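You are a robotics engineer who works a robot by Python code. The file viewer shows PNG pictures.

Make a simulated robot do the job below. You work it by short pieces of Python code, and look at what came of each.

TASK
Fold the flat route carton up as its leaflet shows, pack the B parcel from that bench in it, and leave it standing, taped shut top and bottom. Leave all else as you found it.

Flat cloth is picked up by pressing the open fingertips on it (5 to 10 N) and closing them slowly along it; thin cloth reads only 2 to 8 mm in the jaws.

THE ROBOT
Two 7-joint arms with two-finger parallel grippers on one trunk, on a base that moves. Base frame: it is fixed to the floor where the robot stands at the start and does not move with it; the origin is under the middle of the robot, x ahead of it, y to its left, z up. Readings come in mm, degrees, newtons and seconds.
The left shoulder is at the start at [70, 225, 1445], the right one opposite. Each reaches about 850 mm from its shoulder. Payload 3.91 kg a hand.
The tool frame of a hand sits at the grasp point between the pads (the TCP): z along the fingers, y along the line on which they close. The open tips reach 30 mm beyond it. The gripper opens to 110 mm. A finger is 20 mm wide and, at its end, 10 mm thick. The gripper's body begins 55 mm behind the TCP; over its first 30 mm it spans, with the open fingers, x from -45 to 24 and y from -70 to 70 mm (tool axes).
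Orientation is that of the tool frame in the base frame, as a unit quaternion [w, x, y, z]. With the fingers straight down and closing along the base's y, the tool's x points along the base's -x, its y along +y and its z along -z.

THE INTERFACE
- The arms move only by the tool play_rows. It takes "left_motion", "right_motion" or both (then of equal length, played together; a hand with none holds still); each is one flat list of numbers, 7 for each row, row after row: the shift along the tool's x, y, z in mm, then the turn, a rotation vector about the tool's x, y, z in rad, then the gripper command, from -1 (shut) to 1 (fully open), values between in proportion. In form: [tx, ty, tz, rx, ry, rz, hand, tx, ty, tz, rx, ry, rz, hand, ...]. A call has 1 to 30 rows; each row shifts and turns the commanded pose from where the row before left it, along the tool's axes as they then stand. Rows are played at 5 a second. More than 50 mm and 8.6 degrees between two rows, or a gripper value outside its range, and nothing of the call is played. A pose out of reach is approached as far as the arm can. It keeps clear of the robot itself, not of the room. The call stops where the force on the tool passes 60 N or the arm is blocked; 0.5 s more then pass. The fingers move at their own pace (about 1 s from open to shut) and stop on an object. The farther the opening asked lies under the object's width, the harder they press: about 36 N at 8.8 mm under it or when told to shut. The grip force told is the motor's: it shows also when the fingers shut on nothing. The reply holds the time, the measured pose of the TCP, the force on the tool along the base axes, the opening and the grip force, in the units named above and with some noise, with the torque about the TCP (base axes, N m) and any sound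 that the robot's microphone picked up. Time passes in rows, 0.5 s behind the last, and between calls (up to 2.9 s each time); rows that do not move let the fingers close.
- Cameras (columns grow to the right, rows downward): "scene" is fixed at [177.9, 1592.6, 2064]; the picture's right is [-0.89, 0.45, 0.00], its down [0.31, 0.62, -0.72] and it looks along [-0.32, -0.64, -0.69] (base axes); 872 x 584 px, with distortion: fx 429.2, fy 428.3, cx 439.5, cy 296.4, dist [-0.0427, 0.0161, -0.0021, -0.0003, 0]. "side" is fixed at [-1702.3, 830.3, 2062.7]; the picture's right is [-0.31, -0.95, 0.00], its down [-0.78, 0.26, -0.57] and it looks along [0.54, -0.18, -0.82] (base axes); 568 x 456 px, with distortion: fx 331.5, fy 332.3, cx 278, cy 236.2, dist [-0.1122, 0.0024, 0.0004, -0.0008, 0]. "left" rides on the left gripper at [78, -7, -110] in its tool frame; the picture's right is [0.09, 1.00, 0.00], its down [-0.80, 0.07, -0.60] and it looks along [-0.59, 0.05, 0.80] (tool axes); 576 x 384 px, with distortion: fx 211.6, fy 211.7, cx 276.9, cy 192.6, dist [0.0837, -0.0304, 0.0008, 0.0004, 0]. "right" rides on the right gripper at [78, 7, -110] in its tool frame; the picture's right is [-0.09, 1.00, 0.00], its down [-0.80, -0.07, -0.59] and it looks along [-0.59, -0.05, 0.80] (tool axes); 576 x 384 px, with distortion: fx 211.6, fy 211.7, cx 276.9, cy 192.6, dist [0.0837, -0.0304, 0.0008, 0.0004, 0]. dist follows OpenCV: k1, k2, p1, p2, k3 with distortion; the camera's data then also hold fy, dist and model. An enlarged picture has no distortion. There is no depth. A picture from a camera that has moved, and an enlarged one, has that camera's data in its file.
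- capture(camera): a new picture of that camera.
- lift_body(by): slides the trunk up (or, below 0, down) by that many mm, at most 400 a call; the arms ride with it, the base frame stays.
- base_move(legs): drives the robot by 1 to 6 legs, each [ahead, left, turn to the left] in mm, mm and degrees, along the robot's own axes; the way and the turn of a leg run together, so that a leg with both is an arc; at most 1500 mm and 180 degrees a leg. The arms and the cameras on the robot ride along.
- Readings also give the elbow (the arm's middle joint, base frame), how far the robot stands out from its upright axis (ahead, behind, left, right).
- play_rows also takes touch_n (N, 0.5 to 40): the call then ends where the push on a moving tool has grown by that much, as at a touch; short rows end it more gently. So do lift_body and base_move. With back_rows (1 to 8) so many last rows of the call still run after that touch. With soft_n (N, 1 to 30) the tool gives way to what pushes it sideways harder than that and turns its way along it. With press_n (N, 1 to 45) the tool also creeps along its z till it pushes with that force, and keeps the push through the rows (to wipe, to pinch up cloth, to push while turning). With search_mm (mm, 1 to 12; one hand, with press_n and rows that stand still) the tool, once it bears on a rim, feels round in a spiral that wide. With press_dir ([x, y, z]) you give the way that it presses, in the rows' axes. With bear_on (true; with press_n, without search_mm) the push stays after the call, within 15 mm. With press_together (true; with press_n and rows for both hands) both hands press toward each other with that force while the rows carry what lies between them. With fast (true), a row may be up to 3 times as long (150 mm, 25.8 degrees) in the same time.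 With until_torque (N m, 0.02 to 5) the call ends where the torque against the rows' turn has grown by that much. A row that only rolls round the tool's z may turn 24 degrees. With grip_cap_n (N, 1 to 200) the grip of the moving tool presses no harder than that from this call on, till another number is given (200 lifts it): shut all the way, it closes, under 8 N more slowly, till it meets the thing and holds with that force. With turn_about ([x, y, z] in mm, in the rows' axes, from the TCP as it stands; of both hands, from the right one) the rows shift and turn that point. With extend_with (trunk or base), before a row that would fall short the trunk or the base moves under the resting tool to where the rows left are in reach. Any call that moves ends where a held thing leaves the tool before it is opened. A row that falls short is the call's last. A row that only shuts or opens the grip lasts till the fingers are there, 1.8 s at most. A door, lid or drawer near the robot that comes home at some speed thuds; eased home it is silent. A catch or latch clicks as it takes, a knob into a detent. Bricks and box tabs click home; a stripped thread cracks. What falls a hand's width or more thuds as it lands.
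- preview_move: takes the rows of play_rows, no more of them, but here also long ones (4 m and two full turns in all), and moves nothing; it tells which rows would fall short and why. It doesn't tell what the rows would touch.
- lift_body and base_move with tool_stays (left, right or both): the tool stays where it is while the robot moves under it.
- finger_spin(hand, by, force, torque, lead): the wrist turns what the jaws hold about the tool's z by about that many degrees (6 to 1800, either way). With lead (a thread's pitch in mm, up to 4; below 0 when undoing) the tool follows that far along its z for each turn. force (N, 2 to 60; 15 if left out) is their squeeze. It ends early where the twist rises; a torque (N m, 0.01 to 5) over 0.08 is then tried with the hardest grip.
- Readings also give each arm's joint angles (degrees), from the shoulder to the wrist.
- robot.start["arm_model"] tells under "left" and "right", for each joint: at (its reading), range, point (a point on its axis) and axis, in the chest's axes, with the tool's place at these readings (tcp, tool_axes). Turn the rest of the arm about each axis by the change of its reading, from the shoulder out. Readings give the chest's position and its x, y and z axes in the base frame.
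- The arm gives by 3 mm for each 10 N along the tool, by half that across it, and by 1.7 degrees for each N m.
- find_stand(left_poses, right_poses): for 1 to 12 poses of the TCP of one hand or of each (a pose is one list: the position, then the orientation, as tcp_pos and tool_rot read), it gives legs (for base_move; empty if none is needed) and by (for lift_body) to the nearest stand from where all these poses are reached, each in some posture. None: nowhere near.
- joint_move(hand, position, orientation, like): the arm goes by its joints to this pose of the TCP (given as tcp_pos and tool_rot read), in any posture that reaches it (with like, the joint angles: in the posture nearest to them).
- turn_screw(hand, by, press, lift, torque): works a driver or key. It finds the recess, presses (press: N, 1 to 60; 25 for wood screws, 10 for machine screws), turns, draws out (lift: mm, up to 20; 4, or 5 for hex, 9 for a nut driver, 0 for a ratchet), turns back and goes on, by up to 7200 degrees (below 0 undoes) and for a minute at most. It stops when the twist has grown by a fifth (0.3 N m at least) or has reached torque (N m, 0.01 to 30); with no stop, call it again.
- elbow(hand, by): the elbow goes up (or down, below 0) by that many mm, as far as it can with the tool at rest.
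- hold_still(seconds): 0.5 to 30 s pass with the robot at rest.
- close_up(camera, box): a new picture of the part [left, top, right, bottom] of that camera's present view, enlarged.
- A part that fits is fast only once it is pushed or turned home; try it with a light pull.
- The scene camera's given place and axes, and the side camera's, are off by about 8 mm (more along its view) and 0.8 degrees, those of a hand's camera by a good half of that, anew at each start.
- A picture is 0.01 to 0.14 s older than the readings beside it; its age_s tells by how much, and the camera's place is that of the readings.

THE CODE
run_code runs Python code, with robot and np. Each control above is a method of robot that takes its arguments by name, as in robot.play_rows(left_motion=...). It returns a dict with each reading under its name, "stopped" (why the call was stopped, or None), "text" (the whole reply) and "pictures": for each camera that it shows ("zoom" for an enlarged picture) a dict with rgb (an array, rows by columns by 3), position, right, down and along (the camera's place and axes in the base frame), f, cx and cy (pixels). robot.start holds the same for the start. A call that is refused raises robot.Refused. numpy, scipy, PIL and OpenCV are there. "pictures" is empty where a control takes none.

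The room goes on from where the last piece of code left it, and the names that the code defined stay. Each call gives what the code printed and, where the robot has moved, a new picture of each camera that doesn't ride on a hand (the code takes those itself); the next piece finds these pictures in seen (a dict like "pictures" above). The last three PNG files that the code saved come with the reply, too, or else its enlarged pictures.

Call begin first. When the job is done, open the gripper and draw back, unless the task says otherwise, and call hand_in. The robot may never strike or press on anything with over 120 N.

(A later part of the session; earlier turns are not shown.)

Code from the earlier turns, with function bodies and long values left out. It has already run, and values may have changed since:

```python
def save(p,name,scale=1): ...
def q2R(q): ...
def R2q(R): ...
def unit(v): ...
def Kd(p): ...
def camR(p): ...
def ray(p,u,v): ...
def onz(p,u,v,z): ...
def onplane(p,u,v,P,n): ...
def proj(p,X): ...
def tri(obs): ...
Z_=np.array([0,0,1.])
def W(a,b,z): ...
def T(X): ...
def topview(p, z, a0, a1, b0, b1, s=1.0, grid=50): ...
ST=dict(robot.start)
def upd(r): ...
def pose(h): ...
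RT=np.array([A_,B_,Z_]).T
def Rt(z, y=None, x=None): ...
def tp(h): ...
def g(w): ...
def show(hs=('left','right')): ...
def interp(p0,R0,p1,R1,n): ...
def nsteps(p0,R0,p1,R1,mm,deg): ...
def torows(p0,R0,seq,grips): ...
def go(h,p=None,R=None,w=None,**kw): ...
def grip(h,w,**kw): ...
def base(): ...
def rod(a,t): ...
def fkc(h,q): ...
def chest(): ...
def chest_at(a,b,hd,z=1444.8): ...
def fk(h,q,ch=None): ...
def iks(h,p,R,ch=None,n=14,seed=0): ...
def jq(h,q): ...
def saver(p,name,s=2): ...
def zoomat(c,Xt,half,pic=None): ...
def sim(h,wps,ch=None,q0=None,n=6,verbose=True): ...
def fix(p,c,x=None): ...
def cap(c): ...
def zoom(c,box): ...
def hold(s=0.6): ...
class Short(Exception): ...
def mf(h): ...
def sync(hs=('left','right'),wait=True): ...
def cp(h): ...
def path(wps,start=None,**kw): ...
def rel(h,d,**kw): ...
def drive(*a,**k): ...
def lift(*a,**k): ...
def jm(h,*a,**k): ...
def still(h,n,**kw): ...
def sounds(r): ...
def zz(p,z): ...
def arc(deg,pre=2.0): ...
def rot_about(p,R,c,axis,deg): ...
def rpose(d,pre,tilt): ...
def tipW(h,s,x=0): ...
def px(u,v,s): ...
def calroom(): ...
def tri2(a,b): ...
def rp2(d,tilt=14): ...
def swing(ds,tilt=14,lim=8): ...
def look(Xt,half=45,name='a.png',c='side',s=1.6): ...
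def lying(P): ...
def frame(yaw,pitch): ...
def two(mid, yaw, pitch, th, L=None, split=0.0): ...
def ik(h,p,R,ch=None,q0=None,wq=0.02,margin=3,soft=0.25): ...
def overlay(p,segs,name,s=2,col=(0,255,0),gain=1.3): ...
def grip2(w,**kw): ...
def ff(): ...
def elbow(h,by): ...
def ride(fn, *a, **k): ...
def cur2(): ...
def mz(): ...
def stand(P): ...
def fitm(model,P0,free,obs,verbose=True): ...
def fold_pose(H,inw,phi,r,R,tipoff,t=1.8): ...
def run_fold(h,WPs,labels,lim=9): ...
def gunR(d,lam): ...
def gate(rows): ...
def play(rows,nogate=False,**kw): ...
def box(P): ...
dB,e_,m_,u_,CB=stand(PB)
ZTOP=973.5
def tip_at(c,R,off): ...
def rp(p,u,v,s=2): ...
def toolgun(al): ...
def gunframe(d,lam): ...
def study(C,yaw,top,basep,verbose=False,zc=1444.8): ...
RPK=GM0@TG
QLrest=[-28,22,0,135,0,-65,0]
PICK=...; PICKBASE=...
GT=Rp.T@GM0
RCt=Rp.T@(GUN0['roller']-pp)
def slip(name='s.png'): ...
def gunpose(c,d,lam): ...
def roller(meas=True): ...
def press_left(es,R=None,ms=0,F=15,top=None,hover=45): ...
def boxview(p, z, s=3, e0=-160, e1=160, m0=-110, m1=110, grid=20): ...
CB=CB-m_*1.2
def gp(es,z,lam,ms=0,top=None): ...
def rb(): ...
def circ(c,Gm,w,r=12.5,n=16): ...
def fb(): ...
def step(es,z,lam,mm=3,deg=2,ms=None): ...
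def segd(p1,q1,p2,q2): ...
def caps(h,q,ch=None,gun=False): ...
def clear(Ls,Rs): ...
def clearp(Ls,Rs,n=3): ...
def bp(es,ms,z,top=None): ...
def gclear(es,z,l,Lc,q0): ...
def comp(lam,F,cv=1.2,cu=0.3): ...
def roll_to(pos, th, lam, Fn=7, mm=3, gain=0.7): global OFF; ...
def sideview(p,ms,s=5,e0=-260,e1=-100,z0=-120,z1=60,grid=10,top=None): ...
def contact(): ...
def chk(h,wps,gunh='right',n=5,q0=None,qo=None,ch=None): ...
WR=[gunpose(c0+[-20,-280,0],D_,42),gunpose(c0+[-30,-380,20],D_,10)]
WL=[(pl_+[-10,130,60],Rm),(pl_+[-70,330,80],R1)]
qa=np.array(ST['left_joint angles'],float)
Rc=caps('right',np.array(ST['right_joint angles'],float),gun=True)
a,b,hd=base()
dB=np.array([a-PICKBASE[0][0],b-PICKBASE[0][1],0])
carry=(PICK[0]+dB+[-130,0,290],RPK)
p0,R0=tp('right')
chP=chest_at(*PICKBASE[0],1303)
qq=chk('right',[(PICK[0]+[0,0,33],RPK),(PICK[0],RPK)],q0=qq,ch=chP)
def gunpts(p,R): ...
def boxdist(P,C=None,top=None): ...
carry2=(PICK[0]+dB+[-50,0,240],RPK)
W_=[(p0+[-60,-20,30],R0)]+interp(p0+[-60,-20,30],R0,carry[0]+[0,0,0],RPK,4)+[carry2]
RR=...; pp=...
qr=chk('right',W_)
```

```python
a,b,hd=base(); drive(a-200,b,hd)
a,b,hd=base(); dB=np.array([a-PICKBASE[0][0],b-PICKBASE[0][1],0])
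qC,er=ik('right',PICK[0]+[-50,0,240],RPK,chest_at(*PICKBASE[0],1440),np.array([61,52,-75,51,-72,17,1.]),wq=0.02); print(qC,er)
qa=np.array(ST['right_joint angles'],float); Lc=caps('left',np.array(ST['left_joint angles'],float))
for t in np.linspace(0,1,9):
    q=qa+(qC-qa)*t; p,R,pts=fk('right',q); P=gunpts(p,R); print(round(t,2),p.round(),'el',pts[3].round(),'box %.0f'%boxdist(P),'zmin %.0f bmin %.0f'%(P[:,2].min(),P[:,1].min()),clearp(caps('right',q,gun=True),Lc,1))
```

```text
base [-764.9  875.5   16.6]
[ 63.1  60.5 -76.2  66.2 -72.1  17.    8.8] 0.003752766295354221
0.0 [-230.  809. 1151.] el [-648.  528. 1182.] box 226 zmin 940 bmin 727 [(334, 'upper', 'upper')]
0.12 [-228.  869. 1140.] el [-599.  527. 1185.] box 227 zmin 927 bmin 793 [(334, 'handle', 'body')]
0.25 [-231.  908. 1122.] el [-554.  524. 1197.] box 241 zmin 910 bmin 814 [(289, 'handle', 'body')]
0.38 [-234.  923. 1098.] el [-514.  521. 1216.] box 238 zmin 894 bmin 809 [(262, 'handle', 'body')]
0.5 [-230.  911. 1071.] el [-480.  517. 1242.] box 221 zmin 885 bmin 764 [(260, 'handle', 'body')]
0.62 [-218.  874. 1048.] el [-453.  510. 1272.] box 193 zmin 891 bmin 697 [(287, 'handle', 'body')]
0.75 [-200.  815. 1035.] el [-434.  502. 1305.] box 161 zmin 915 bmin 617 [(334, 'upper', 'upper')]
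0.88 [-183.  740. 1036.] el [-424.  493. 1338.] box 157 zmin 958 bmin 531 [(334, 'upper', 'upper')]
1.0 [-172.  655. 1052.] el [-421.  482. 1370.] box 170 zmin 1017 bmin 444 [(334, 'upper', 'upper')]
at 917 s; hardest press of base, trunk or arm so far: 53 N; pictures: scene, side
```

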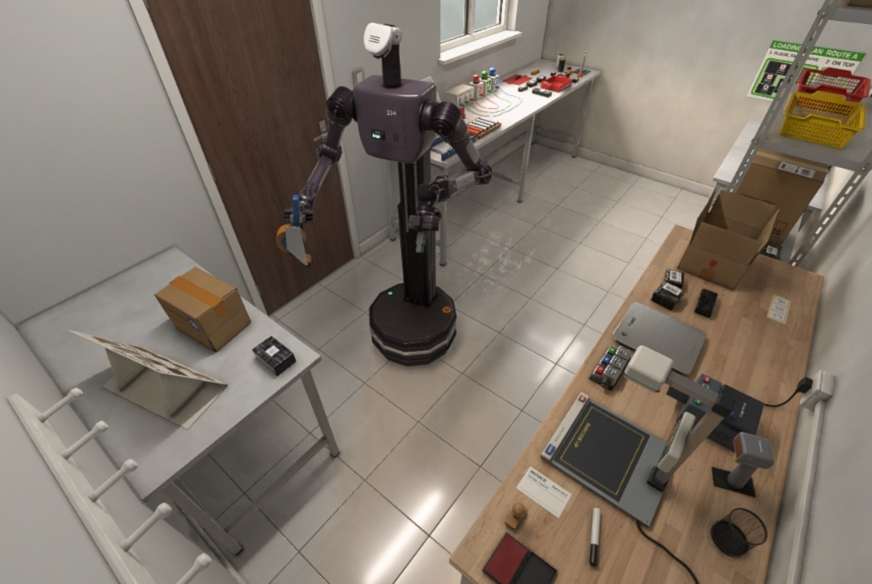

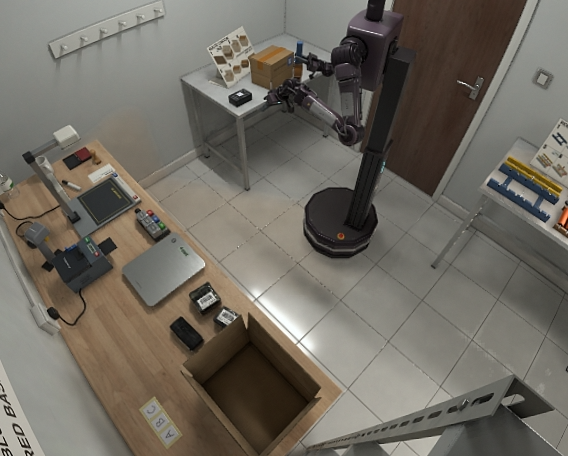

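```python
jq('right',qC); hold(.5); show()
drive(-380,625,14.8); show()
q=np.array(ST['right_joint angles'],float); p,R=tp('right'); print(gunpts(p,R)[:,1].min(),gunpts(p,R)[:,2].min(),fk('right',q)[2][:,1].min())
```

```text
left p [-428.1 1258.1 1118.9] x [-0.78, 0.14, -0.61] y [-0.09, 0.94, 0.33] z [0.62, 0.31, -0.72] F [-0.2 -1.1  0.6] M [0.01, -0.05, 0.03] w 0.3 gf 24.5 J [-29, 22, 0, 135, -1, -65, 1] el [-903. 1189. 1187.]
right p [-172.2  654.6 1050.7] x [0.17, -0.89, -0.42] y [-0.98, -0.19, 0.01] z [-0.09, 0.41, -0.91] F [ 0.1 -0.2 -3.7] M [0.33, 0.16, -0.01] w 21.8 gf 35.7 J [61, 61, -72, 68, -73, 15, 9] el [-423.  477. 1369.]
base [-378.4  627.    14.9]
left p [ -31.7 1003.1 1119.7] x [-0.78, 0.16, -0.61] y [-0.07, 0.94, 0.33] z [0.62, 0.3, -0.72] F [-0.1  0.4 -0.4] M [0.01, 0.02, -0.03] w 0.3 gf 24.5 J [-29, 22, 0, 136, -1, -65, 1] el [-505.  945. 1189.]
right p [ 212.2  394.5 1051.5] x [0.15, -0.89, -0.42] y [-0.99, -0.17, 0.0] z [-0.07, 0.41, -0.91] F [-0.4 -0.1 -4. ] M [0.3, 0.14, -0.02] w 21.8 gf 35.3 J [60, 61, -72, 68, -73, 15, 9] el [ -43.  225. 1367.]
183.7345617503615 1017.1828092587496 221.24695236154264
at 926 s; hardest press of base, trunk or arm so far: 53 N; pictures: scene, side
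```

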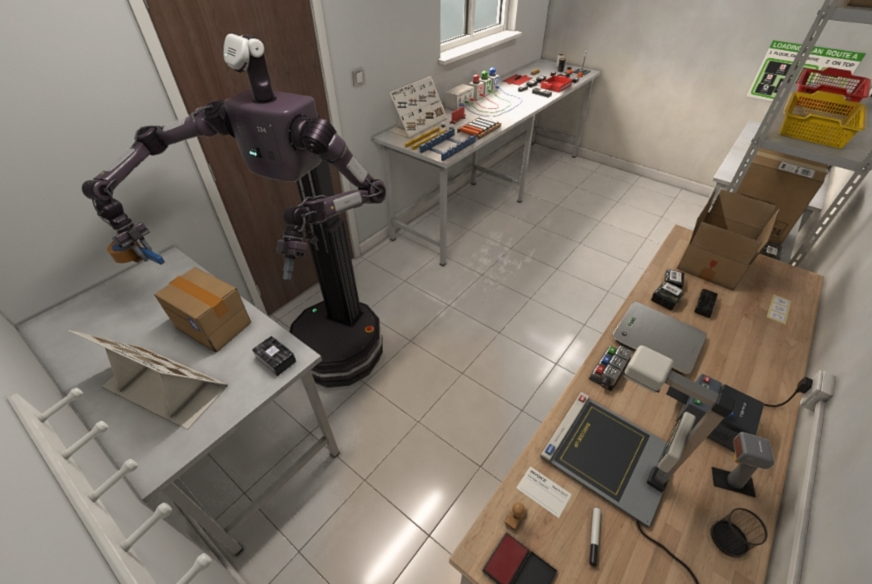

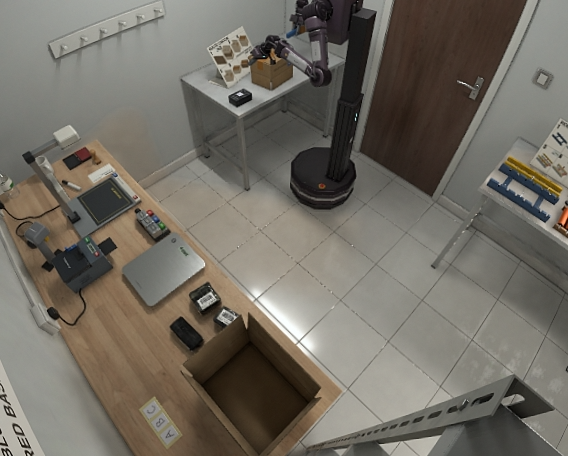

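```python
drive(*PICKBASE[0]); lift(1303-chest()[0][2]); show()
chk('right',[(PICK[0]+[0,0,50],RPK),(PICK[0]+[0,0,10],RPK),(PICK[0],RPK)])
go('right',PICK[0]+[-8,0,45],RPK,mm=15,deg=3); go('right',PICK[0]+[0,0,10],RPK,mm=8,deg=3); hold(.5); show()
look([500,300,820],45,'a.png','scene',1.2)
```

```text
base [-129.6  608.2   15.6]
chest z 1303.1
left p [211.  983.7 981.9] x [-0.78, 0.15, -0.61] y [-0.07, 0.94, 0.33] z [0.62, 0.3, -0.72] F [-0.3 -0.4  0.6] M [-0.02, -0.04, 0.0] w 0.3 gf 24.1 J [-29, 22, 1, 135, -1, -65, 1] el [-264.  920. 1050.]
right p [457.  378.6 914.6] x [0.16, -0.89, -0.42] y [-0.98, -0.18, 0.01] z [-0.08, 0.42, -0.91] F [-0.3 -0.1 -4. ] M [0.32, 0.12, -0.04] w 21.8 gf 35.9 J [60, 61, -72, 68, -73, 15, 9] el [ 202.  202. 1229.]
right [507. 368. 863.] q [66, 43, -85, 33, -71, 25, -5] err 0.1 el [ 255.  284. 1211.] clear (334, 'upper', 'upper')
right [507. 368. 823.] q [65, 34, -97, 20, -65, 37, -5] err 0.0 el [ 264.  327. 1191.] clear (334, 'upper', 'upper')
right [507. 368. 813.] q [65, 32, -103, 17, -62, 42, -2] err 0.0 el [ 265.  337. 1185.] clear (334, 'upper', 'upper')
left p [210.3 983.8 982. ] x [-0.78, 0.15, -0.61] y [-0.07, 0.94, 0.33] z [0.62, 0.31, -0.72] F [0.4 0.1 0.6] M [-0.0, 0.01, 0.05] w 0.3 gf 24.3 J [-29, 22, 1, 136, -1, -65, 1] el [-263.  925. 1049.]
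right p [507.8 366.9 822.3] x [0.15, -0.9, -0.42] y [-0.99, -0.16, -0.0] z [-0.07, 0.41, -0.91] F [-0.1 -0.  -5.1] M [0.3, 0.17, -0.01] w 21.8 gf 36.1 J [64, 35, -90, 19, -68, 31, -9] el [ 260.  323. 1188.]
at 936 s; hardest press of base, trunk or arm so far: 53 N; pictures: scene, side, a.png
```

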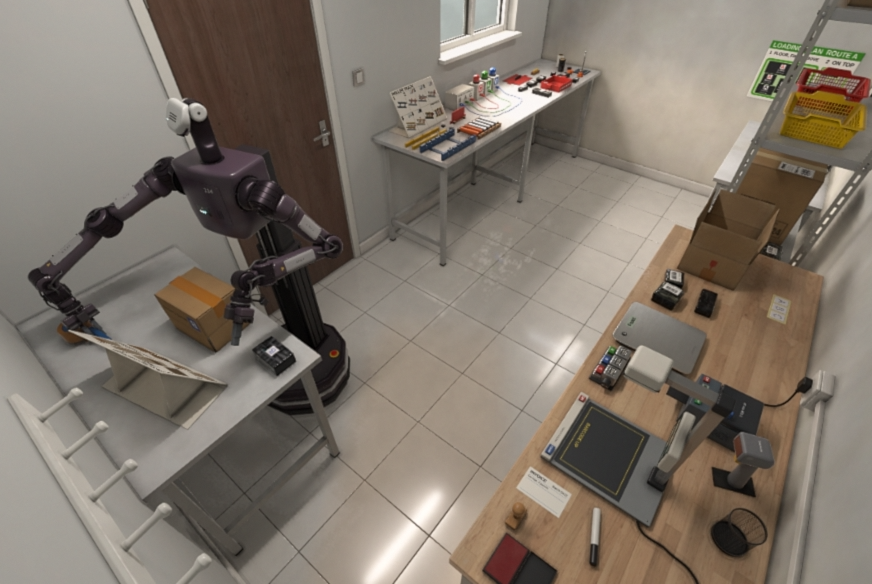

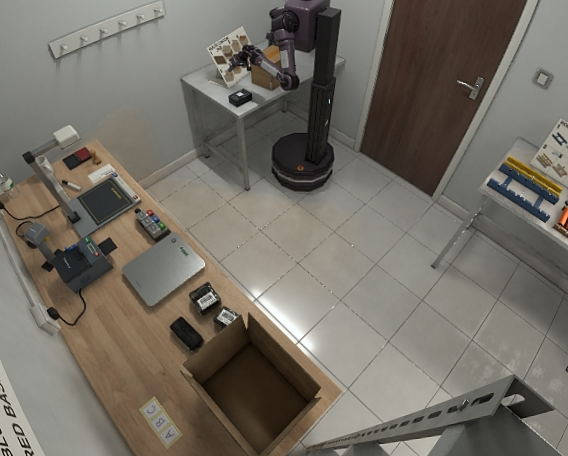

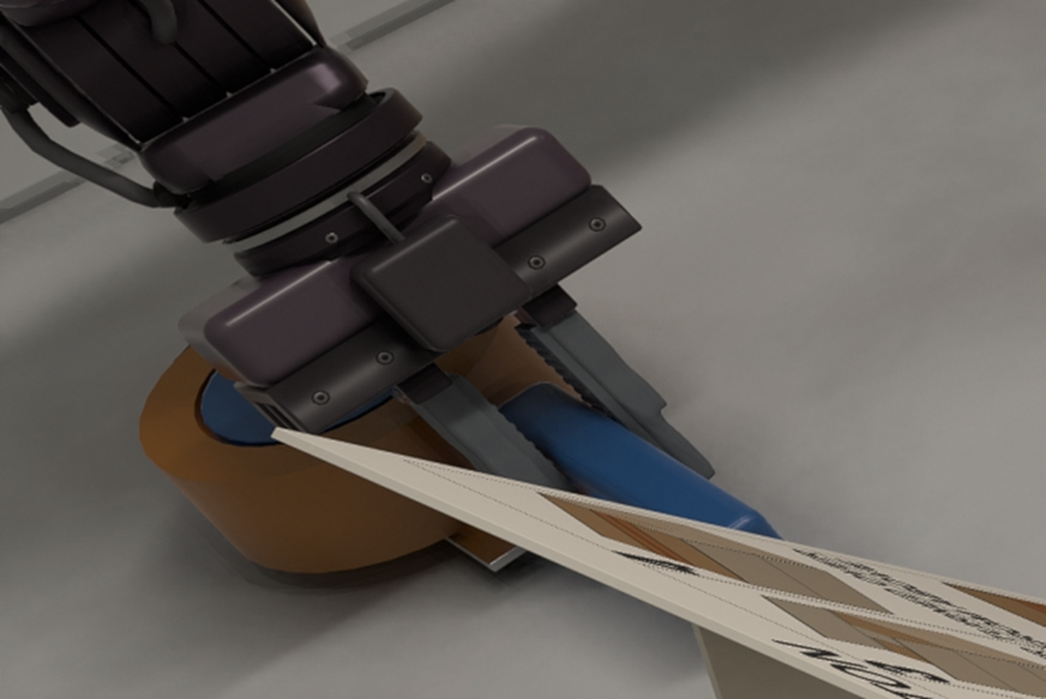

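```python
def mm(h): return RT.T@np.array(ST[h+'_moment'])
for dz in (7,5,3,1.5,0,-1.5):
    go('right',PICK[0]+[0,0,dz],RPK,mm=2,deg=2); hold(.7); f=mf('right'); print(dz,tp('right')[0],f,np.round(mm('right'),2).tolist())
    if f[2]>-0.3: break
```

```text
7 [507.7 365.7 818.9] [ 0.3  0.1 -4.2] [0.31, 0.15, -0.01]
5 [507.6 366.8 818.1] [-0.3 -0.2 -4.2] [0.37, 0.13, -0.04]
3 [509.3 366.5 815. ] [-0.1 -0.4 -4. ] [0.3, 0.15, -0.01]
1.5 [506.4 367.3 814. ] [-0.   0.4 -3.7] [0.28, 0.15, 0.01]
0 [508.7 367.5 812.8] [-0.5  0.2 -0.6] [-0.04, -0.05, -0.1]
-1.5 [508.7 367.3 812.4] [ 0.2 -0.   3.9] [-0.1, -0.12, -0.01]
at 945 s; hardest press of base, trunk or arm so far: 53 N; pictures: scene, side
```

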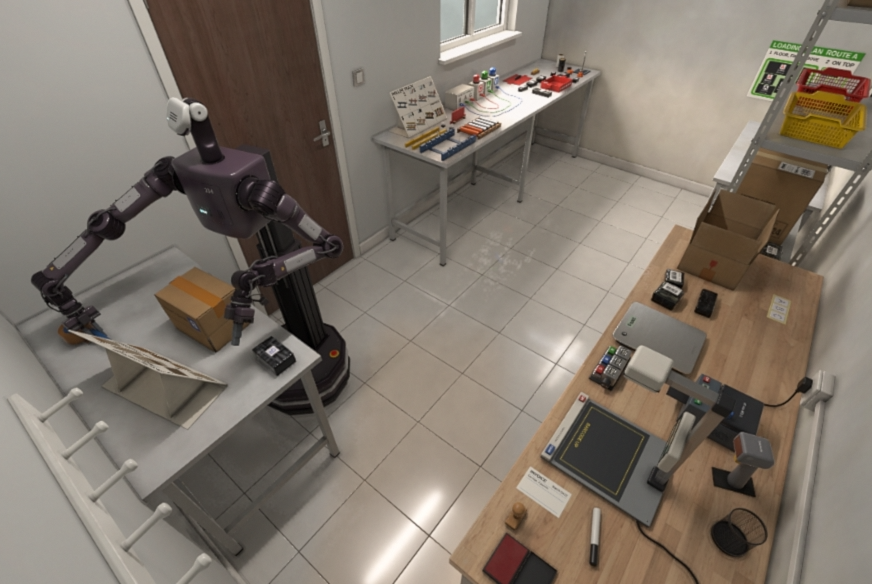

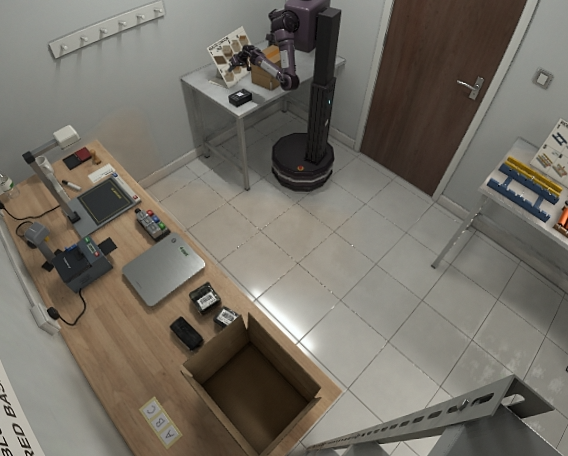

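```python
go('right',PICK[0]+[0,0,-0.2],RPK,mm=2,deg=2); hold(.5)
grip('right',46); hold(.6); show()
REFopen=cap('right'); PICK2=tp('right'); save(REFopen,'b.png',1.3)
go('right',PICK[0]-RPK[:,2]*70,RPK,mm=10,deg=3); hold(.5); show()
REFpre=cap('right'); PRE2=tp('right'); save(REFpre,'c.png',1.3)
look([500,300,820],45,'a.png','scene',1.2)
```

```text
left p [210.4 985.9 981.5] x [-0.78, 0.15, -0.61] y [-0.07, 0.94, 0.33] z [0.62, 0.31, -0.72] F [ 0.3 -0.   0.2] M [-0.0, 0.01, 0.0] w 0.3 gf 24.9 J [-29, 22, 1, 136, -1, -65, 1] el [-268.  921. 1051.]
right p [507.6 367.1 813.4] x [0.15, -0.89, -0.42] y [-0.99, -0.16, -0.0] z [-0.07, 0.42, -0.91] F [-0.3 -0.3 -1.1] M [0.01, -0.0, -0.01] w 45.9 gf 0.1 J [64, 32, -98, 16, -64, 39, -6] el [ 262.  337. 1189.]
left p [210.5 985.7 981.6] x [-0.78, 0.15, -0.61] y [-0.07, 0.94, 0.33] z [0.62, 0.3, -0.72] F [-0.4  0.1 -0.3] M [-0.01, -0.02, -0.02] w 0.3 gf 24.5 J [-29, 22, 1, 136, -1, -65, 1] el [-268.  921. 1051.]
right p [511.5 336.1 876.5] x [0.15, -0.89, -0.42] y [-0.99, -0.16, -0.0] z [-0.07, 0.42, -0.91] F [ 0.7 -0.4 -0.1] M [0.02, 0.0, 0.0] w 45.9 gf 0.1 J [70, 44, -94, 31, -71, 32, -6] el [ 257.  280. 1226.]
at 951 s; hardest press of base, trunk or arm so far: 53 N; pictures: scene, side, b.png, c.png, a.png
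```

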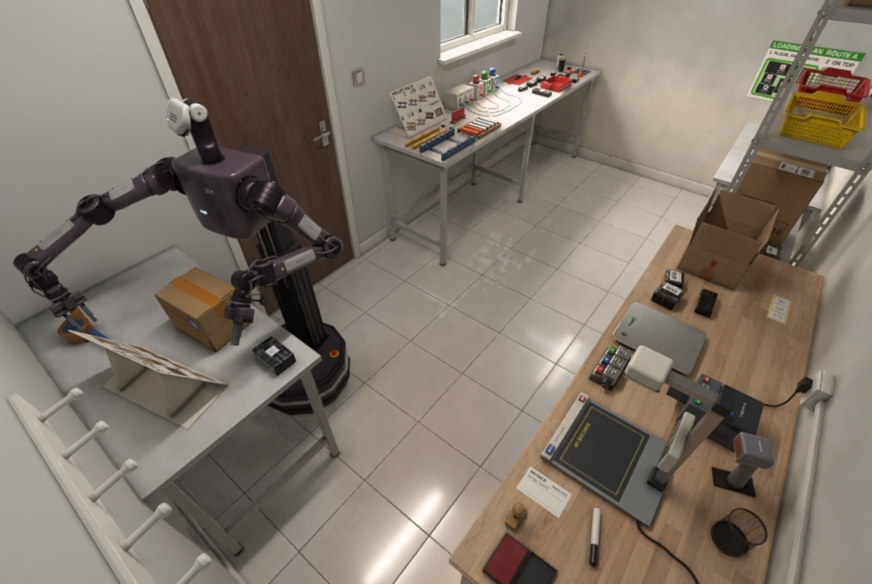

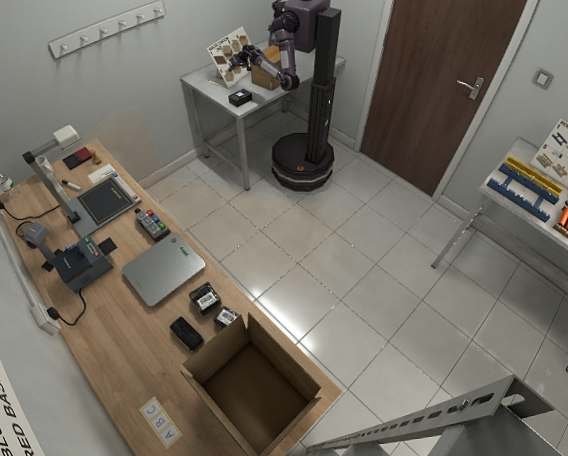

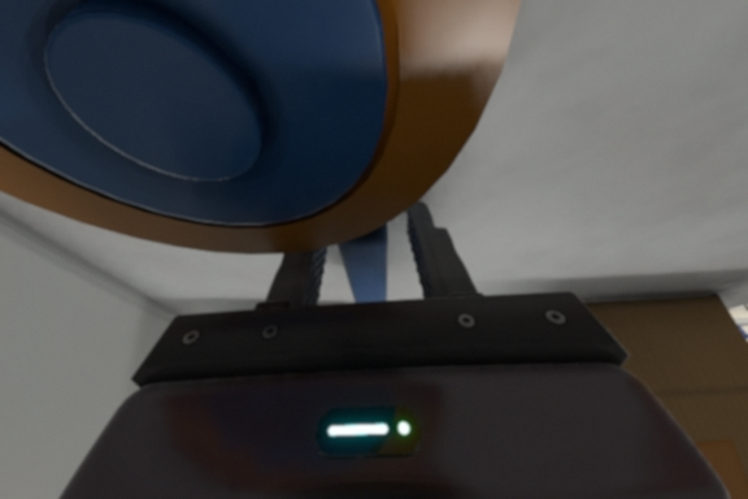

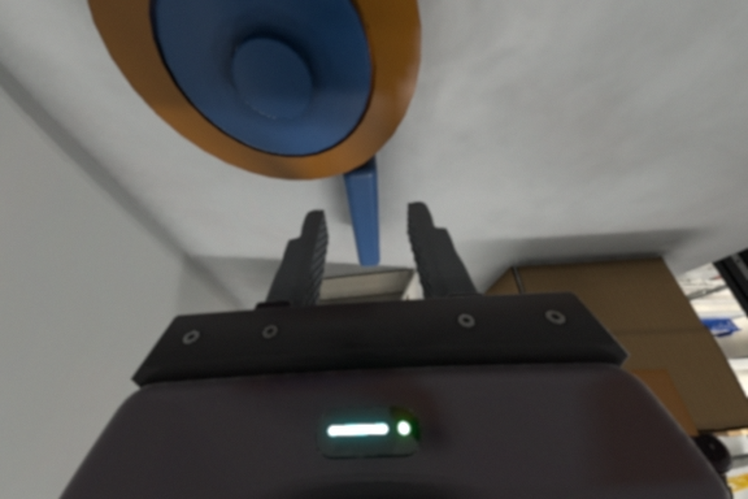

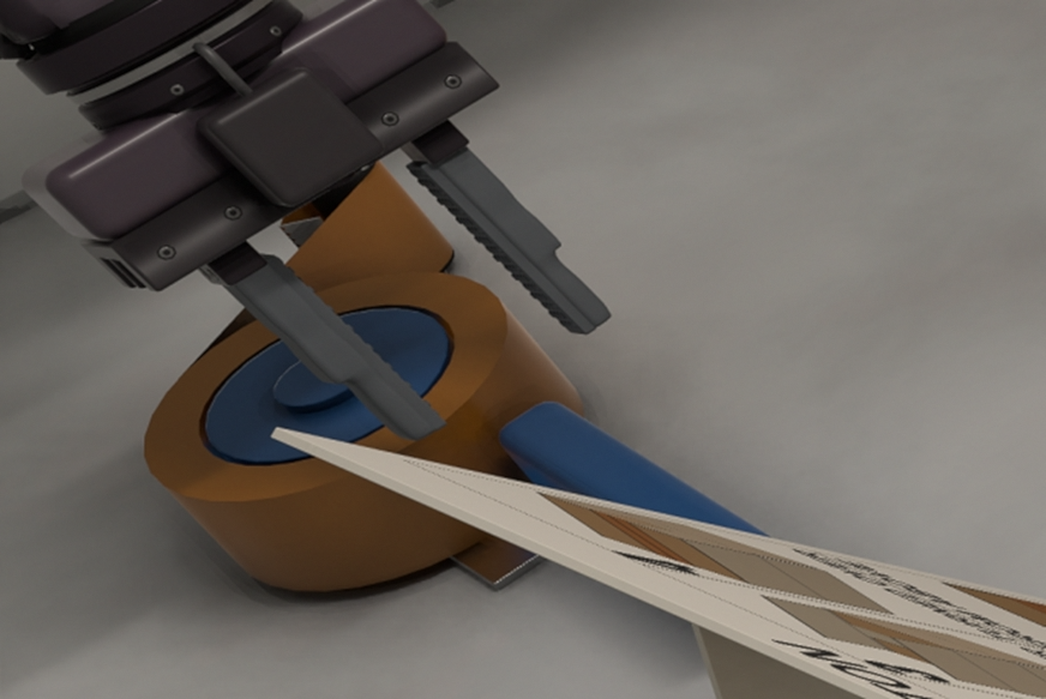

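```python
lift(1440-chest()[0][2]); drive(-520,680,8); show()
def sq(C,ph,half,gam=40,e=None,m=None):
    # both hands' fingertips on the end walls; ph: 0 = hands point forward, 90 = down
    e=e_ if e is None else e; m=m_ if m is None else m
    r=m*np.cos(np.radians(ph))-Z_*np.sin(np.radians(ph)); g_=np.radians(gam); out={}
    for h,s in (('left',-1),('right',1)):
        z=r*np.cos(g_)-s*e*np.sin(g_); R=Rt(z,x=s*e)
        out[h]=(np.array(C,float)+s*e*half-R@np.array([-10,0,30.]),R)
    return out
for bp_,zc_ in (((-400,640,2),1350),((-350,650,2),1400),((-330,680,-4),1350)):
    ch=chest_at(*bp_,zc_); print(bp_,zc_)
    for h,q in (('left',[10,20,0,80,0,0,0]),('right',[10,20,0,80,0,0,0])):
        S=iks(h,*sq(zz(CB,918),0,127)[h],ch,n=10)
        S=sorted(S,key=lambda x:abs(x[2])+abs(x[1]-20))
        q=S[0] if S else np.array(q,float)
        for ph,z in ((0,918),(30,965),(60,965),(90,871),(0,885),(45,905),(90,835)):
            if (ph,z)==(0,885): q=S[0] if S else q
            q,er=ik(h,*sq(zz(CB,z),ph,127)[h],ch,q,wq=0.03); pts=fk(h,q,ch)[2]
            print('  ',h,ph,z,q.round().astype(int).tolist(),'%.1f'%er,'el',pts[3].round(),'wr',pts[5].round())
```

```text
chest z 1439.0
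base [-515.4  681.5    7.2]
left p [-120.5 1005.3 1120.2] x [-0.75, 0.26, -0.61] y [0.06, 0.94, 0.33] z [0.66, 0.21, -0.72] F [-0.1  0.2  0. ] M [0.04, 0.01, -0.02] w 0.3 gf 24.4 J [-29, 22, 1, 136, -1, -65, 1] el [-600. 1012. 1186.]
right p [  84.   319.7 1015.2] x [0.02, -0.91, -0.42] y [-1.0, -0.02, -0.0] z [-0.01, 0.42, -0.91] F [-0.2 -0.1 -1.3] M [0.03, -0.0, 0.04] w 45.9 gf 0.1 J [70, 45, -93, 32, -71, 32, -6] el [-176.  300. 1362.]
(-400, 640, 2) 1350
   left 0 918 [-5, 13, -5, 77, -29, 23, -88] 0.0 el [-346.  934. 1057.] wr [-23. 902. 918.]
   left 30 965 [-5, 16, -1, 98, -41, -15, -54] 0.0 el [-344.  951. 1061.] wr [  -1.  905. 1046.]
   left 60 965 [13, 20, -2, 90, -68, -30, -16] 0.0 el [-257.  973. 1080.] wr [  58.  913. 1105.]
   left 90 871 [40, 24, -32, 48, -74, -11, -1] 0.1 el [-148.  986. 1148.] wr [ 138.  924. 1033.]
   left 0 885 [-2, 13, -7, 68, -29, 28, -91] 0.0 el [-330.  933. 1057.] wr [-23. 902. 885.]
   left 45 905 [2, 17, -3, 87, -47, -20, -45] 0.0 el [-311.  956. 1064.] wr [  24.  908. 1020.]
   left 90 835 [38, 15, -13, 35, -74, -27, -19] 0.1 el [-145.  948. 1133.] wr [138. 924. 997.]
   right 0 918 [10, 20, -8, 59, -45, 31, -90] 0.0 el [-247.  321. 1076.] wr [ 55. 355. 918.]
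   right 30 965 [10, 24, -4, 82, -54, -4, -53] 0.0 el [-251.  298. 1084.] wr [  76.  358. 1046.]
   right 60 965 [29, 29, -16, 72, -72, -13, -22] 0.0 el [-169.  283. 1129.] wr [ 135.  366. 1105.]
   right 90 871 [67, 15, -103, 22, -58, 48, 8] 0.2 el [ -49.  367. 1234.] wr [ 215.  378. 1033.]
   right 0 885 [15, 20, -14, 48, -45, 37, -94] 0.0 el [-225.  325. 1082.] wr [ 55. 355. 885.]
   right 45 905 [18, 26, -12, 70, -57, -7, -46] 0.0 el [-214.  296. 1097.] wr [ 102.  361. 1020.]
   right 90 835 [64, 11, -117, 17, -39, 58, 22] 0.3 el [ -55.  385. 1214.] wr [215. 378. 997.]
(-350, 650, 2) 1400
   left 0 918 [-10, 12, -7, 73, -29, 30, -94] 0.0 el [-319.  938. 1107.] wr [-23. 902. 918.]
   left 30 965 [-14, 14, -1, 98, -36, -10, -62] 0.0 el [-341.  949. 1113.] wr [  -1.  905. 1046.]
   left 60 965 [1, 18, -1, 95, -62, -29, -24] 0.0 el [-265.  973. 1116.] wr [  58.  913. 1105.]
   left 90 871 [26, 20, -18, 54, -73, -22, -9] 0.0 el [-149.  980. 1153.] wr [ 138.  924. 1033.]
   left 0 885 [-5, 12, -10, 62, -28, 36, -96] 0.0 el [-296.  937. 1106.] wr [-23. 902. 885.]
   left 45 905 [-7, 16, -4, 88, -42, -15, -52] 0.0 el [-305.  957. 1111.] wr [  24.  908. 1020.]
   left 90 835 [26, 13, -5, 42, -71, -32, -25] 0.0 el [-143.  947. 1146.] wr [138. 924. 997.]
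   right 0 918 [6, 23, -14, 56, -41, 40, -92] 0.0 el [-220.  319. 1125.] wr [ 55. 355. 918.]
   right 30 965 [0, 28, -7, 84, -47, 4, -56] 0.0 el [-246.  290. 1135.] wr [  76.  358. 1046.]
   right 60 965 [17, 30, -12, 78, -68, -12, -26] 0.0 el [-171.  284. 1157.] wr [ 135.  366. 1105.]
   right 90 871 [56, 18, -70, 19, -71, 21, -16] 0.3 el [ -24.  364. 1242.] wr [ 215.  378. 1033.]
   right 0 885 [12, 22, -22, 43, -39, 48, -94] 0.0 el [-190.  327. 1129.] wr [ 55. 355. 885.]
   right 45 905 [9, 30, -16, 73, -50, 0, -47] 0.0 el [-204.  287. 1144.] wr [ 102.  361. 1020.]
   right 90 835 [57, 15, -102, 19, -50, 47, 5] 0.2 el [ -23.  378. 1238.] wr [215. 378. 997.]
(-330, 680, -4) 1350
   left 0 918 [-23, 9, 0, 92, -26, 23, -92] 0.0 el [-338.  955. 1070.] wr [-23. 902. 918.]
   left 30 965 [-25, 11, 5, 114, -36, -16, -59] 0.0 el [-344.  967. 1075.] wr [  -1.  905. 1046.]
   left 60 965 [-7, 20, 5, 111, -65, -32, -12] 0.0 el [-251. 1005. 1068.] wr [  58.  913. 1105.]
   left 90 871 [15, 31, -18, 80, -73, -17, 10] 0.0 el [-146. 1044. 1105.] wr [ 138.  924. 1033.]
   left 0 885 [-20, 9, -1, 84, -26, 28, -94] 0.0 el [-323.  954. 1065.] wr [-23. 902. 885.]
   left 45 905 [-18, 13, 4, 105, -42, -22, -48] 0.0 el [-311.  973. 1067.] wr [  24.  908. 1020.]
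   left 90 835 [14, 25, -12, 72, -73, -22, 0] 0.0 el [-150. 1016. 1089.] wr [138. 924. 997.]
   right 0 918 [3, 22, -8, 67, -50, 31, -91] 0.0 el [-246.  340. 1073.] wr [ 55. 355. 918.]
   right 30 965 [3, 26, -3, 90, -57, -2, -53] 0.0 el [-251.  317. 1083.] wr [  76.  358. 1046.]
   right 60 965 [23, 34, -19, 84, -73, -9, -18] 0.0 el [-169.  280. 1127.] wr [ 135.  366. 1105.]
   right 90 871 [57, 25, -70, 39, -74, 18, -7] 0.1 el [ -44.  326. 1204.] wr [ 215.  378. 1033.]
   right 0 885 [8, 22, -13, 57, -49, 36, -96] 0.0 el [-225.  341. 1075.] wr [ 55. 355. 885.]
   right 45 905 [11, 27, -11, 79, -61, -6, -45] 0.0 el [-215.  312. 1091.] wr [ 102.  361. 1020.]
   right 90 835 [58, 16, -75, 21, -73, 24, -15] 0.3 el [ -27.  371. 1200.] wr [215. 378. 997.]
at 958 s; hardest press of base, trunk or arm so far: 53 N; pictures: scene, side
```

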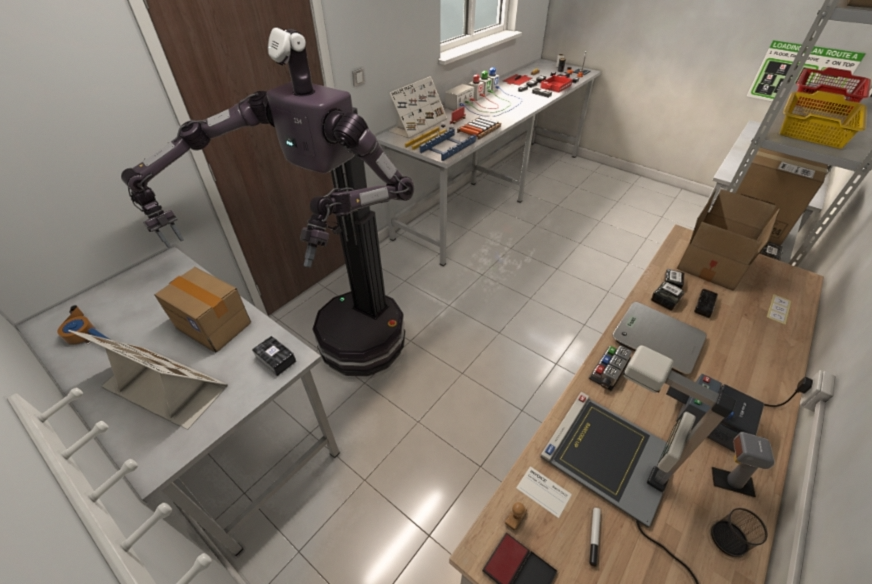

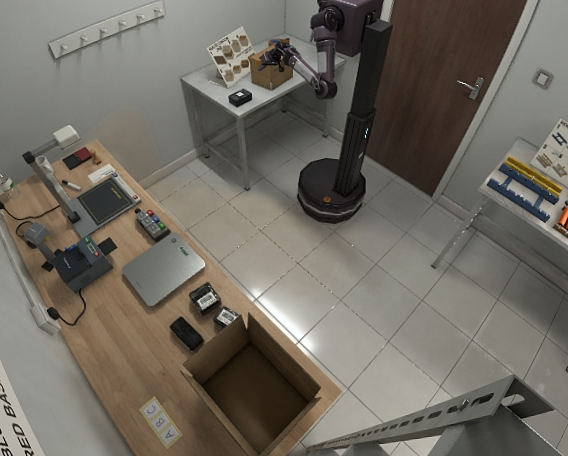

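```python
drive(-300,620,3); show()
RPr=Rt(-e_*np.sin(np.radians(30))-Z_*np.cos(np.radians(30)),x=e_)
W_=[(tp('right')[0]+[-20,60,50],RPK),(tip_at(bp(150,0,50),RPr,[10,0,30]),RPr)]
chk('right',W_,gunh=None)
path([{'right':w} for w in W_],mm=20,deg=5); grip('right',14); hold(.5); show()
pr=cap('right'); save(pr,'a.png',1.6)
z=zoomat('right',bp(120,0,-15),110,pr); save(z,'b.png',1.6)
```

```text
base [-301.4  623.7    3.4]
left p [ 110.4  919.2 1118.7] x [-0.73, 0.31, -0.61] y [0.12, 0.93, 0.33] z [0.67, 0.17, -0.72] F [ 0.9 -0.6  0. ] M [-0.03, 0.01, 0.06] w 0.3 gf 24.4 J [-29, 22, 1, 136, -1, -65, 1] el [-366.  956. 1187.]
right p [ 270.1  223.7 1016.9] x [-0.04, -0.9, -0.42] y [-1.0, 0.04, -0.0] z [0.02, 0.42, -0.91] F [-0.7 -0.   0.1] M [0.03, 0.03, -0.01] w 45.9 gf 0.1 J [70, 45, -93, 32, -71, 32, -6] el [   4.  218. 1364.]
right [ 250.  284. 1067.] q [80, 52, -99, 57, -72, 29, 0] err 0.0 el [  -9.  190. 1399.] clear (334, 'upper', 'upper')
right [ 199.  496. 1054.] q [70, 49, -89, 88, -59, 13, 32] err 0.0 el [  -6.  202. 1365.] clear (334, 'upper', 'upper')
left p [ 110.6  921.2 1119.5] x [-0.73, 0.31, -0.61] y [0.12, 0.94, 0.33] z [0.67, 0.17, -0.72] F [ 0.8  0.3 -0.3] M [-0.03, -0.01, 0.03] w 0.3 gf 25.1 J [-29, 22, 1, 136, -1, -65, 1] el [-371.  959. 1187.]
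right p [ 197.4  494.9 1052.2] x [0.12, -0.86, -0.5] y [-0.99, -0.14, 0.0] z [-0.07, 0.49, -0.87] F [0.  0.3 0. ] M [0.02, 0.01, -0.01] w 13.9 gf 0.1 J [66, 49, -84, 88, -61, 11, 31] el [ -14.  201. 1357.]
at 967 s; hardest press of base, trunk or arm so far: 53 N; pictures: scene, side, a.png, b.png
```

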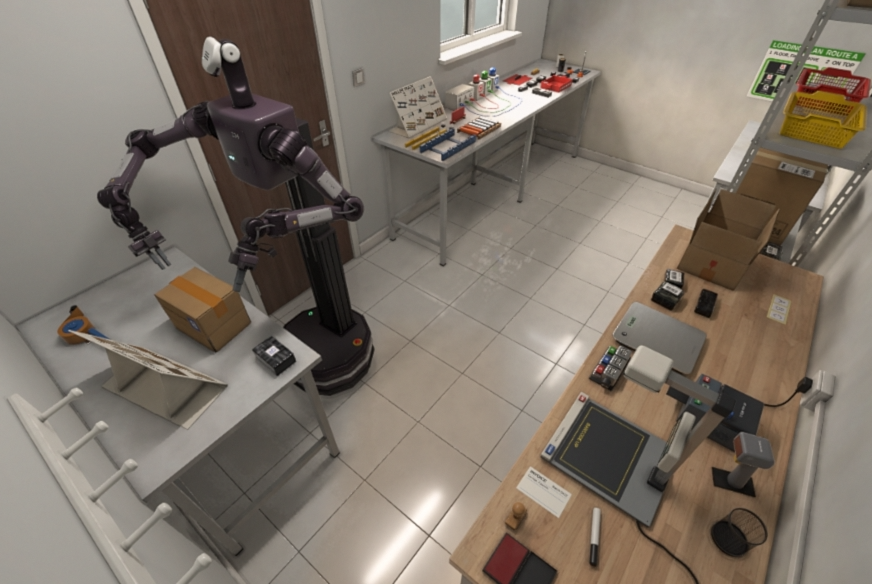

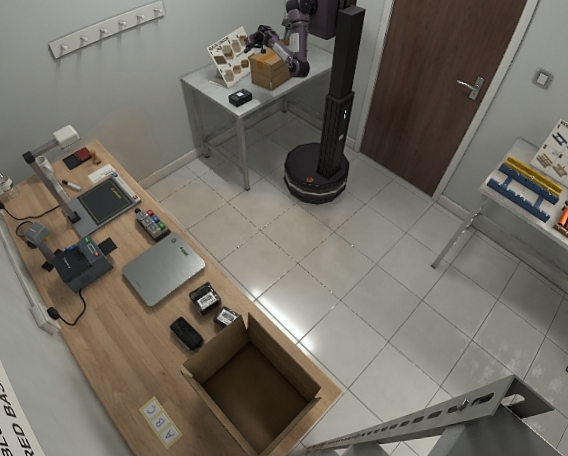

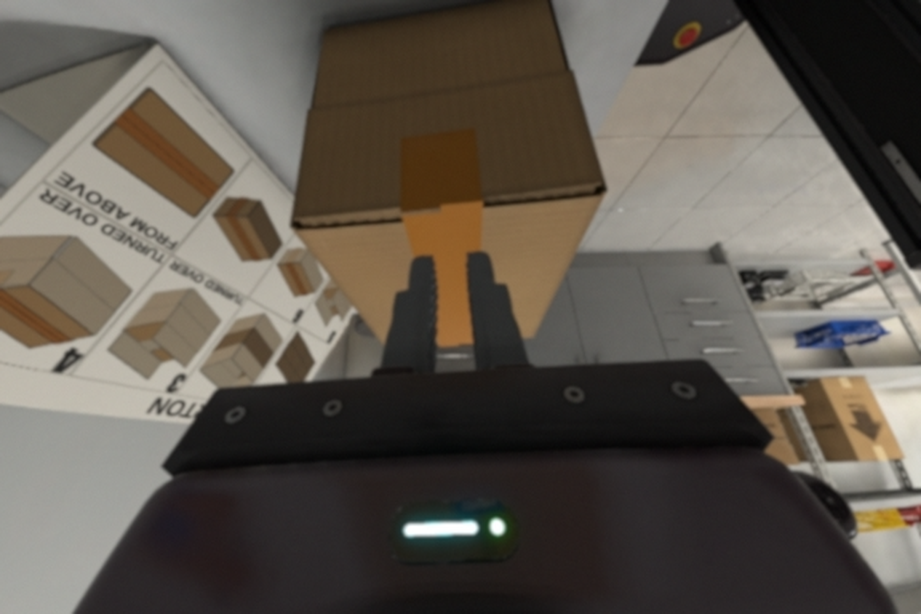

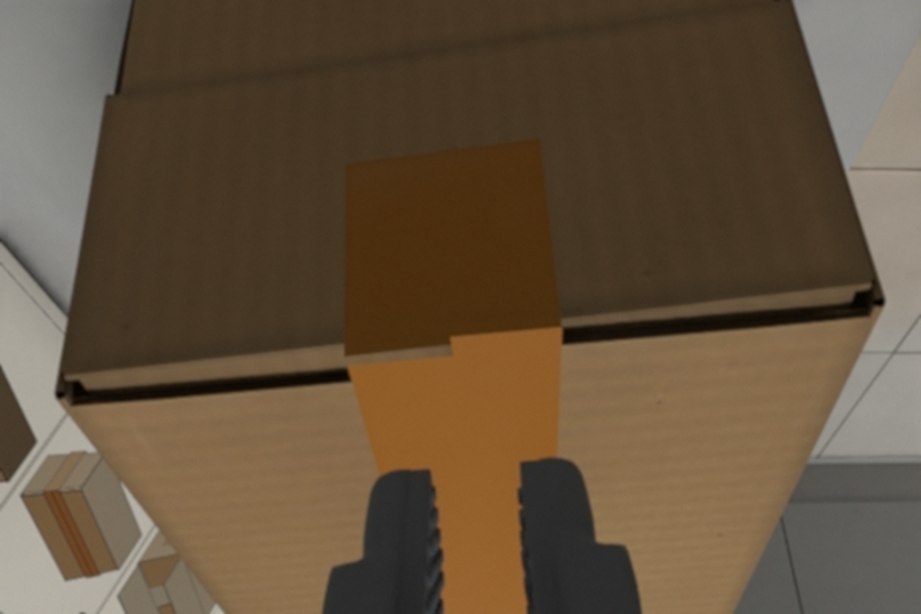

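```python
def press_h(h,es,R,ms=0,F=10,top=None,hover=10,off=(10,0,30),mmv=15):
    c=bp(es,ms,0,top)
    path([{h:(tip_at(c+Z_*hover,R,off),R)}],mm=mmv,deg=5)
    path([{h:(tip_at(c+Z_*1.5,R,off),R)}],mm=4); hold(.5)
    for k in range(8):
        f=mf(h)[2]
        if f>F-1.5: break
        rel(h,[0,0,-float(np.clip((F-f)/2.6,1,3))],mm=1.5); hold(.5)
    p,Rr=tp(h); v=p+Rr@np.array(off,float)-bp(0,0,0,top); print(h,'tip',np.array([v@e_,v@m_,v[2]]),'F',mf(h))
for es in (118,107,96):
    press_h('right',es,RPr,F=9,hover=6); rel('right',[0,0,9],mm=4)
go('right',tip_at(bp(175,0,50),RPr,[10,0,30]),RPr,mm=20); hold(.5)
sc=look([177,651,900],60,'a.png','scene',1.2)
```

```text
right tip [118.5   1.6  -1.1] F [-0.6 -1.7  8.6]
right tip [106.8   0.2  -0.7] F [-0.8 -1.1  8.8]
right tip [97.4  1.1 -0.9] F [-0.6  0.4 10.1]
at 984 s; hardest press of base, trunk or arm so far: 53 N; pictures: scene, side, a.png
```

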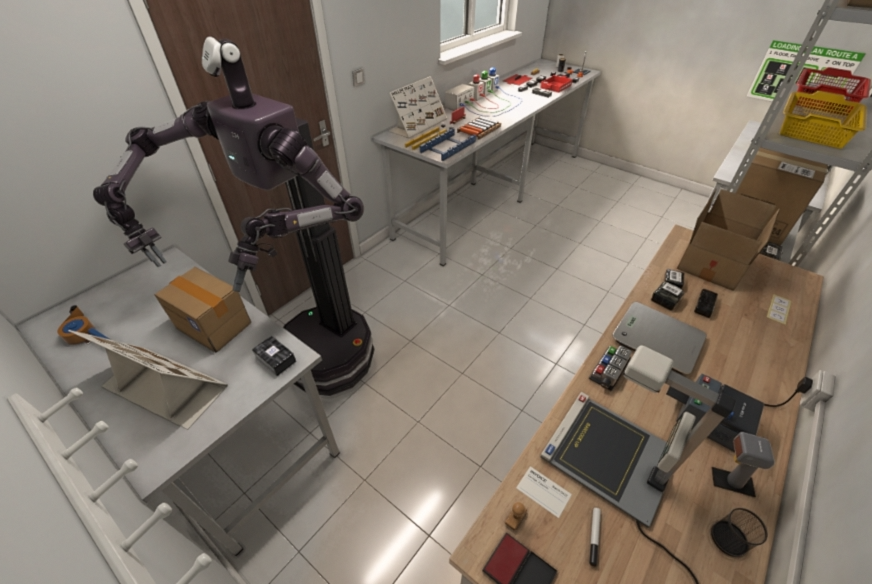

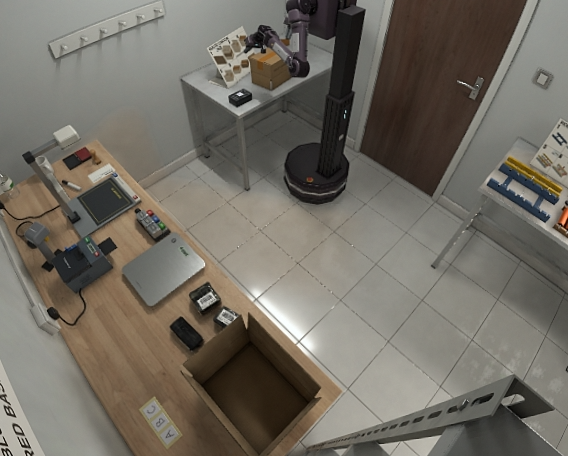

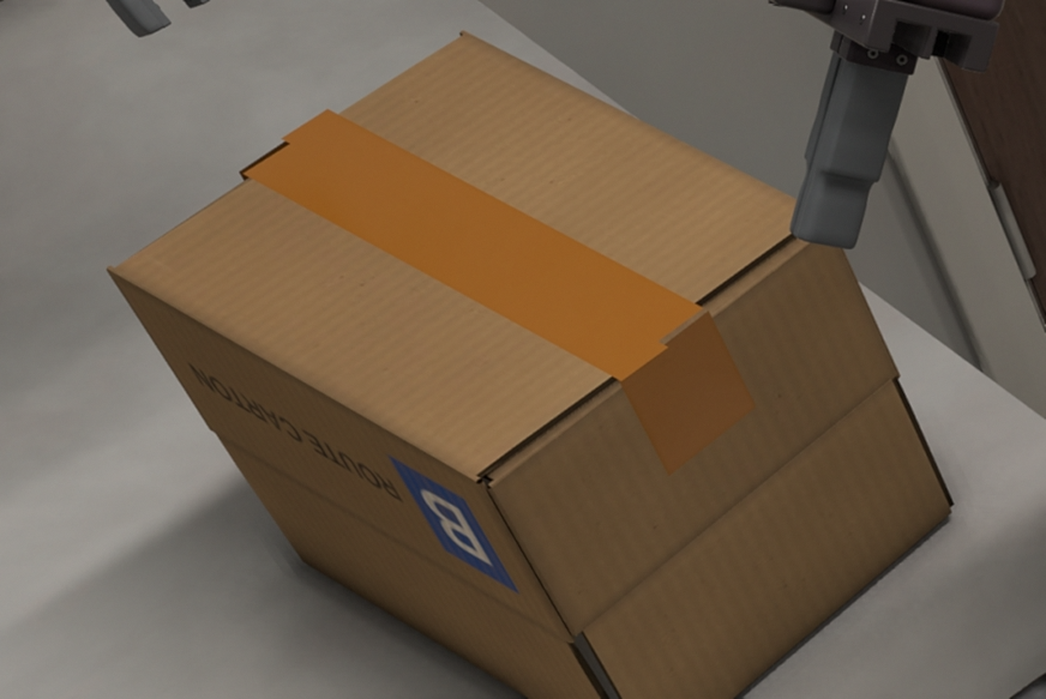

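```python
go('right',tip_at(bp(200,-10,60),RPr,[10,0,30]),RPr,mm=20)
lift(1350-chest()[0][2]); grip2(50,50) if 0 else None
CC=zz(CB+e_*1,918)
S1=[sq(zz(CC,1000),70,200),sq(zz(CC,970),30,190),sq(zz(CC,920),-8,175)]
for h in ('left','right'):
    q=chk(h,[s[h] for s in S1],gunh=None)
    for ph,z in ((-8,918),(15,960),(37,968),(60,950),(82,871)):
        q=sim(h,[sq(zz(CC,z),ph,127)[h]],q0=q)
```

```text
chest z 1348.1
left [ 139.  874. 1016.] q [3, 49, -2, 108, -73, -6, 9] err 0.2 el [-230. 1079. 1151.] clear (334, 'upper', 'upper')
left [132. 863. 978.] q [-27, 36, 5, 113, -34, 0, -43] err 0.0 el [-348. 1023. 1123.] clear (334, 'upper', 'upper')
left [132. 848. 918.] q [-20, 27, -9, 86, -18, 41, -84] err 0.0 el [-329.  979. 1088.] clear (334, 'upper', 'upper')
left [138.8 800.1 915.7] q [-19, 23, -13, 87, -16, 37, -87] err 0.0 el [-324.  959. 1078.] wr [-21. 901. 895.]
left [139.2 800.1 964.3] q [-26, 26, -5, 109, -22, 7, -65] err 0.0 el [-353.  976. 1096.] wr [ -17.  901. 1002.]
left [142.  800.5 978. ] q [-20, 31, -2, 115, -37, -13, -39] err 0.0 el [-324. 1000. 1098.] wr [  10.  905. 1066.]
left [146.9 801.2 964.3] q [-4, 34, -5, 108, -60, -21, -10] err 0.0 el [-255. 1017. 1097.] wr [  58.  912. 1090.]
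left [152.8 802.1 887.4] q [12, 31, -16, 84, -72, -18, -1] err 0.0 el [-183. 1004. 1096.] wr [ 116.  920. 1032.]
right [ 203.  424. 1016.] q [62, 71, -81, 99, -43, 20, 17] err 0.0 el [ -96.  134. 1296.] clear (334, 'upper', 'upper')
right [193. 433. 978.] q [41, 75, -88, 104, 10, 16, -11] err 0.0 el [-137.  123. 1276.] clear (334, 'upper', 'upper')
right [189. 448. 918.] q [22, 49, -85, 71, 54, 38, -27] err 0.0 el [-126.  196. 1151.] clear (334, 'upper', 'upper')
right [182.1 495.3 915.7] q [23, 46, -87, 74, 52, 33, -32] err 0.0 el [-120.  208. 1143.] wr [ 57. 354. 895.]
right [182.5 495.3 964.3] q [33, 64, -89, 101, 28, 13, -25] err 0.0 el [-121.  148. 1224.] wr [  61.  355. 1002.]
right [185.2 495.7 978. ] q [43, 70, -86, 109, 2, 5, -7] err 0.0 el [-118.  135. 1260.] wr [  87.  358. 1066.]
right [190.1 496.4 964.3] q [53, 65, -84, 103, -25, 7, 12] err 0.0 el [ -87.  148. 1262.] wr [ 135.  365. 1090.]
right [196.  497.2 887.4] q [56, 49, -88, 80, -42, 18, 19] err 0.0 el [ -30.  201. 1231.] wr [ 193.  373. 1032.]
at 987 s; hardest press of base, trunk or arm so far: 53 N; pictures: scene, side
```

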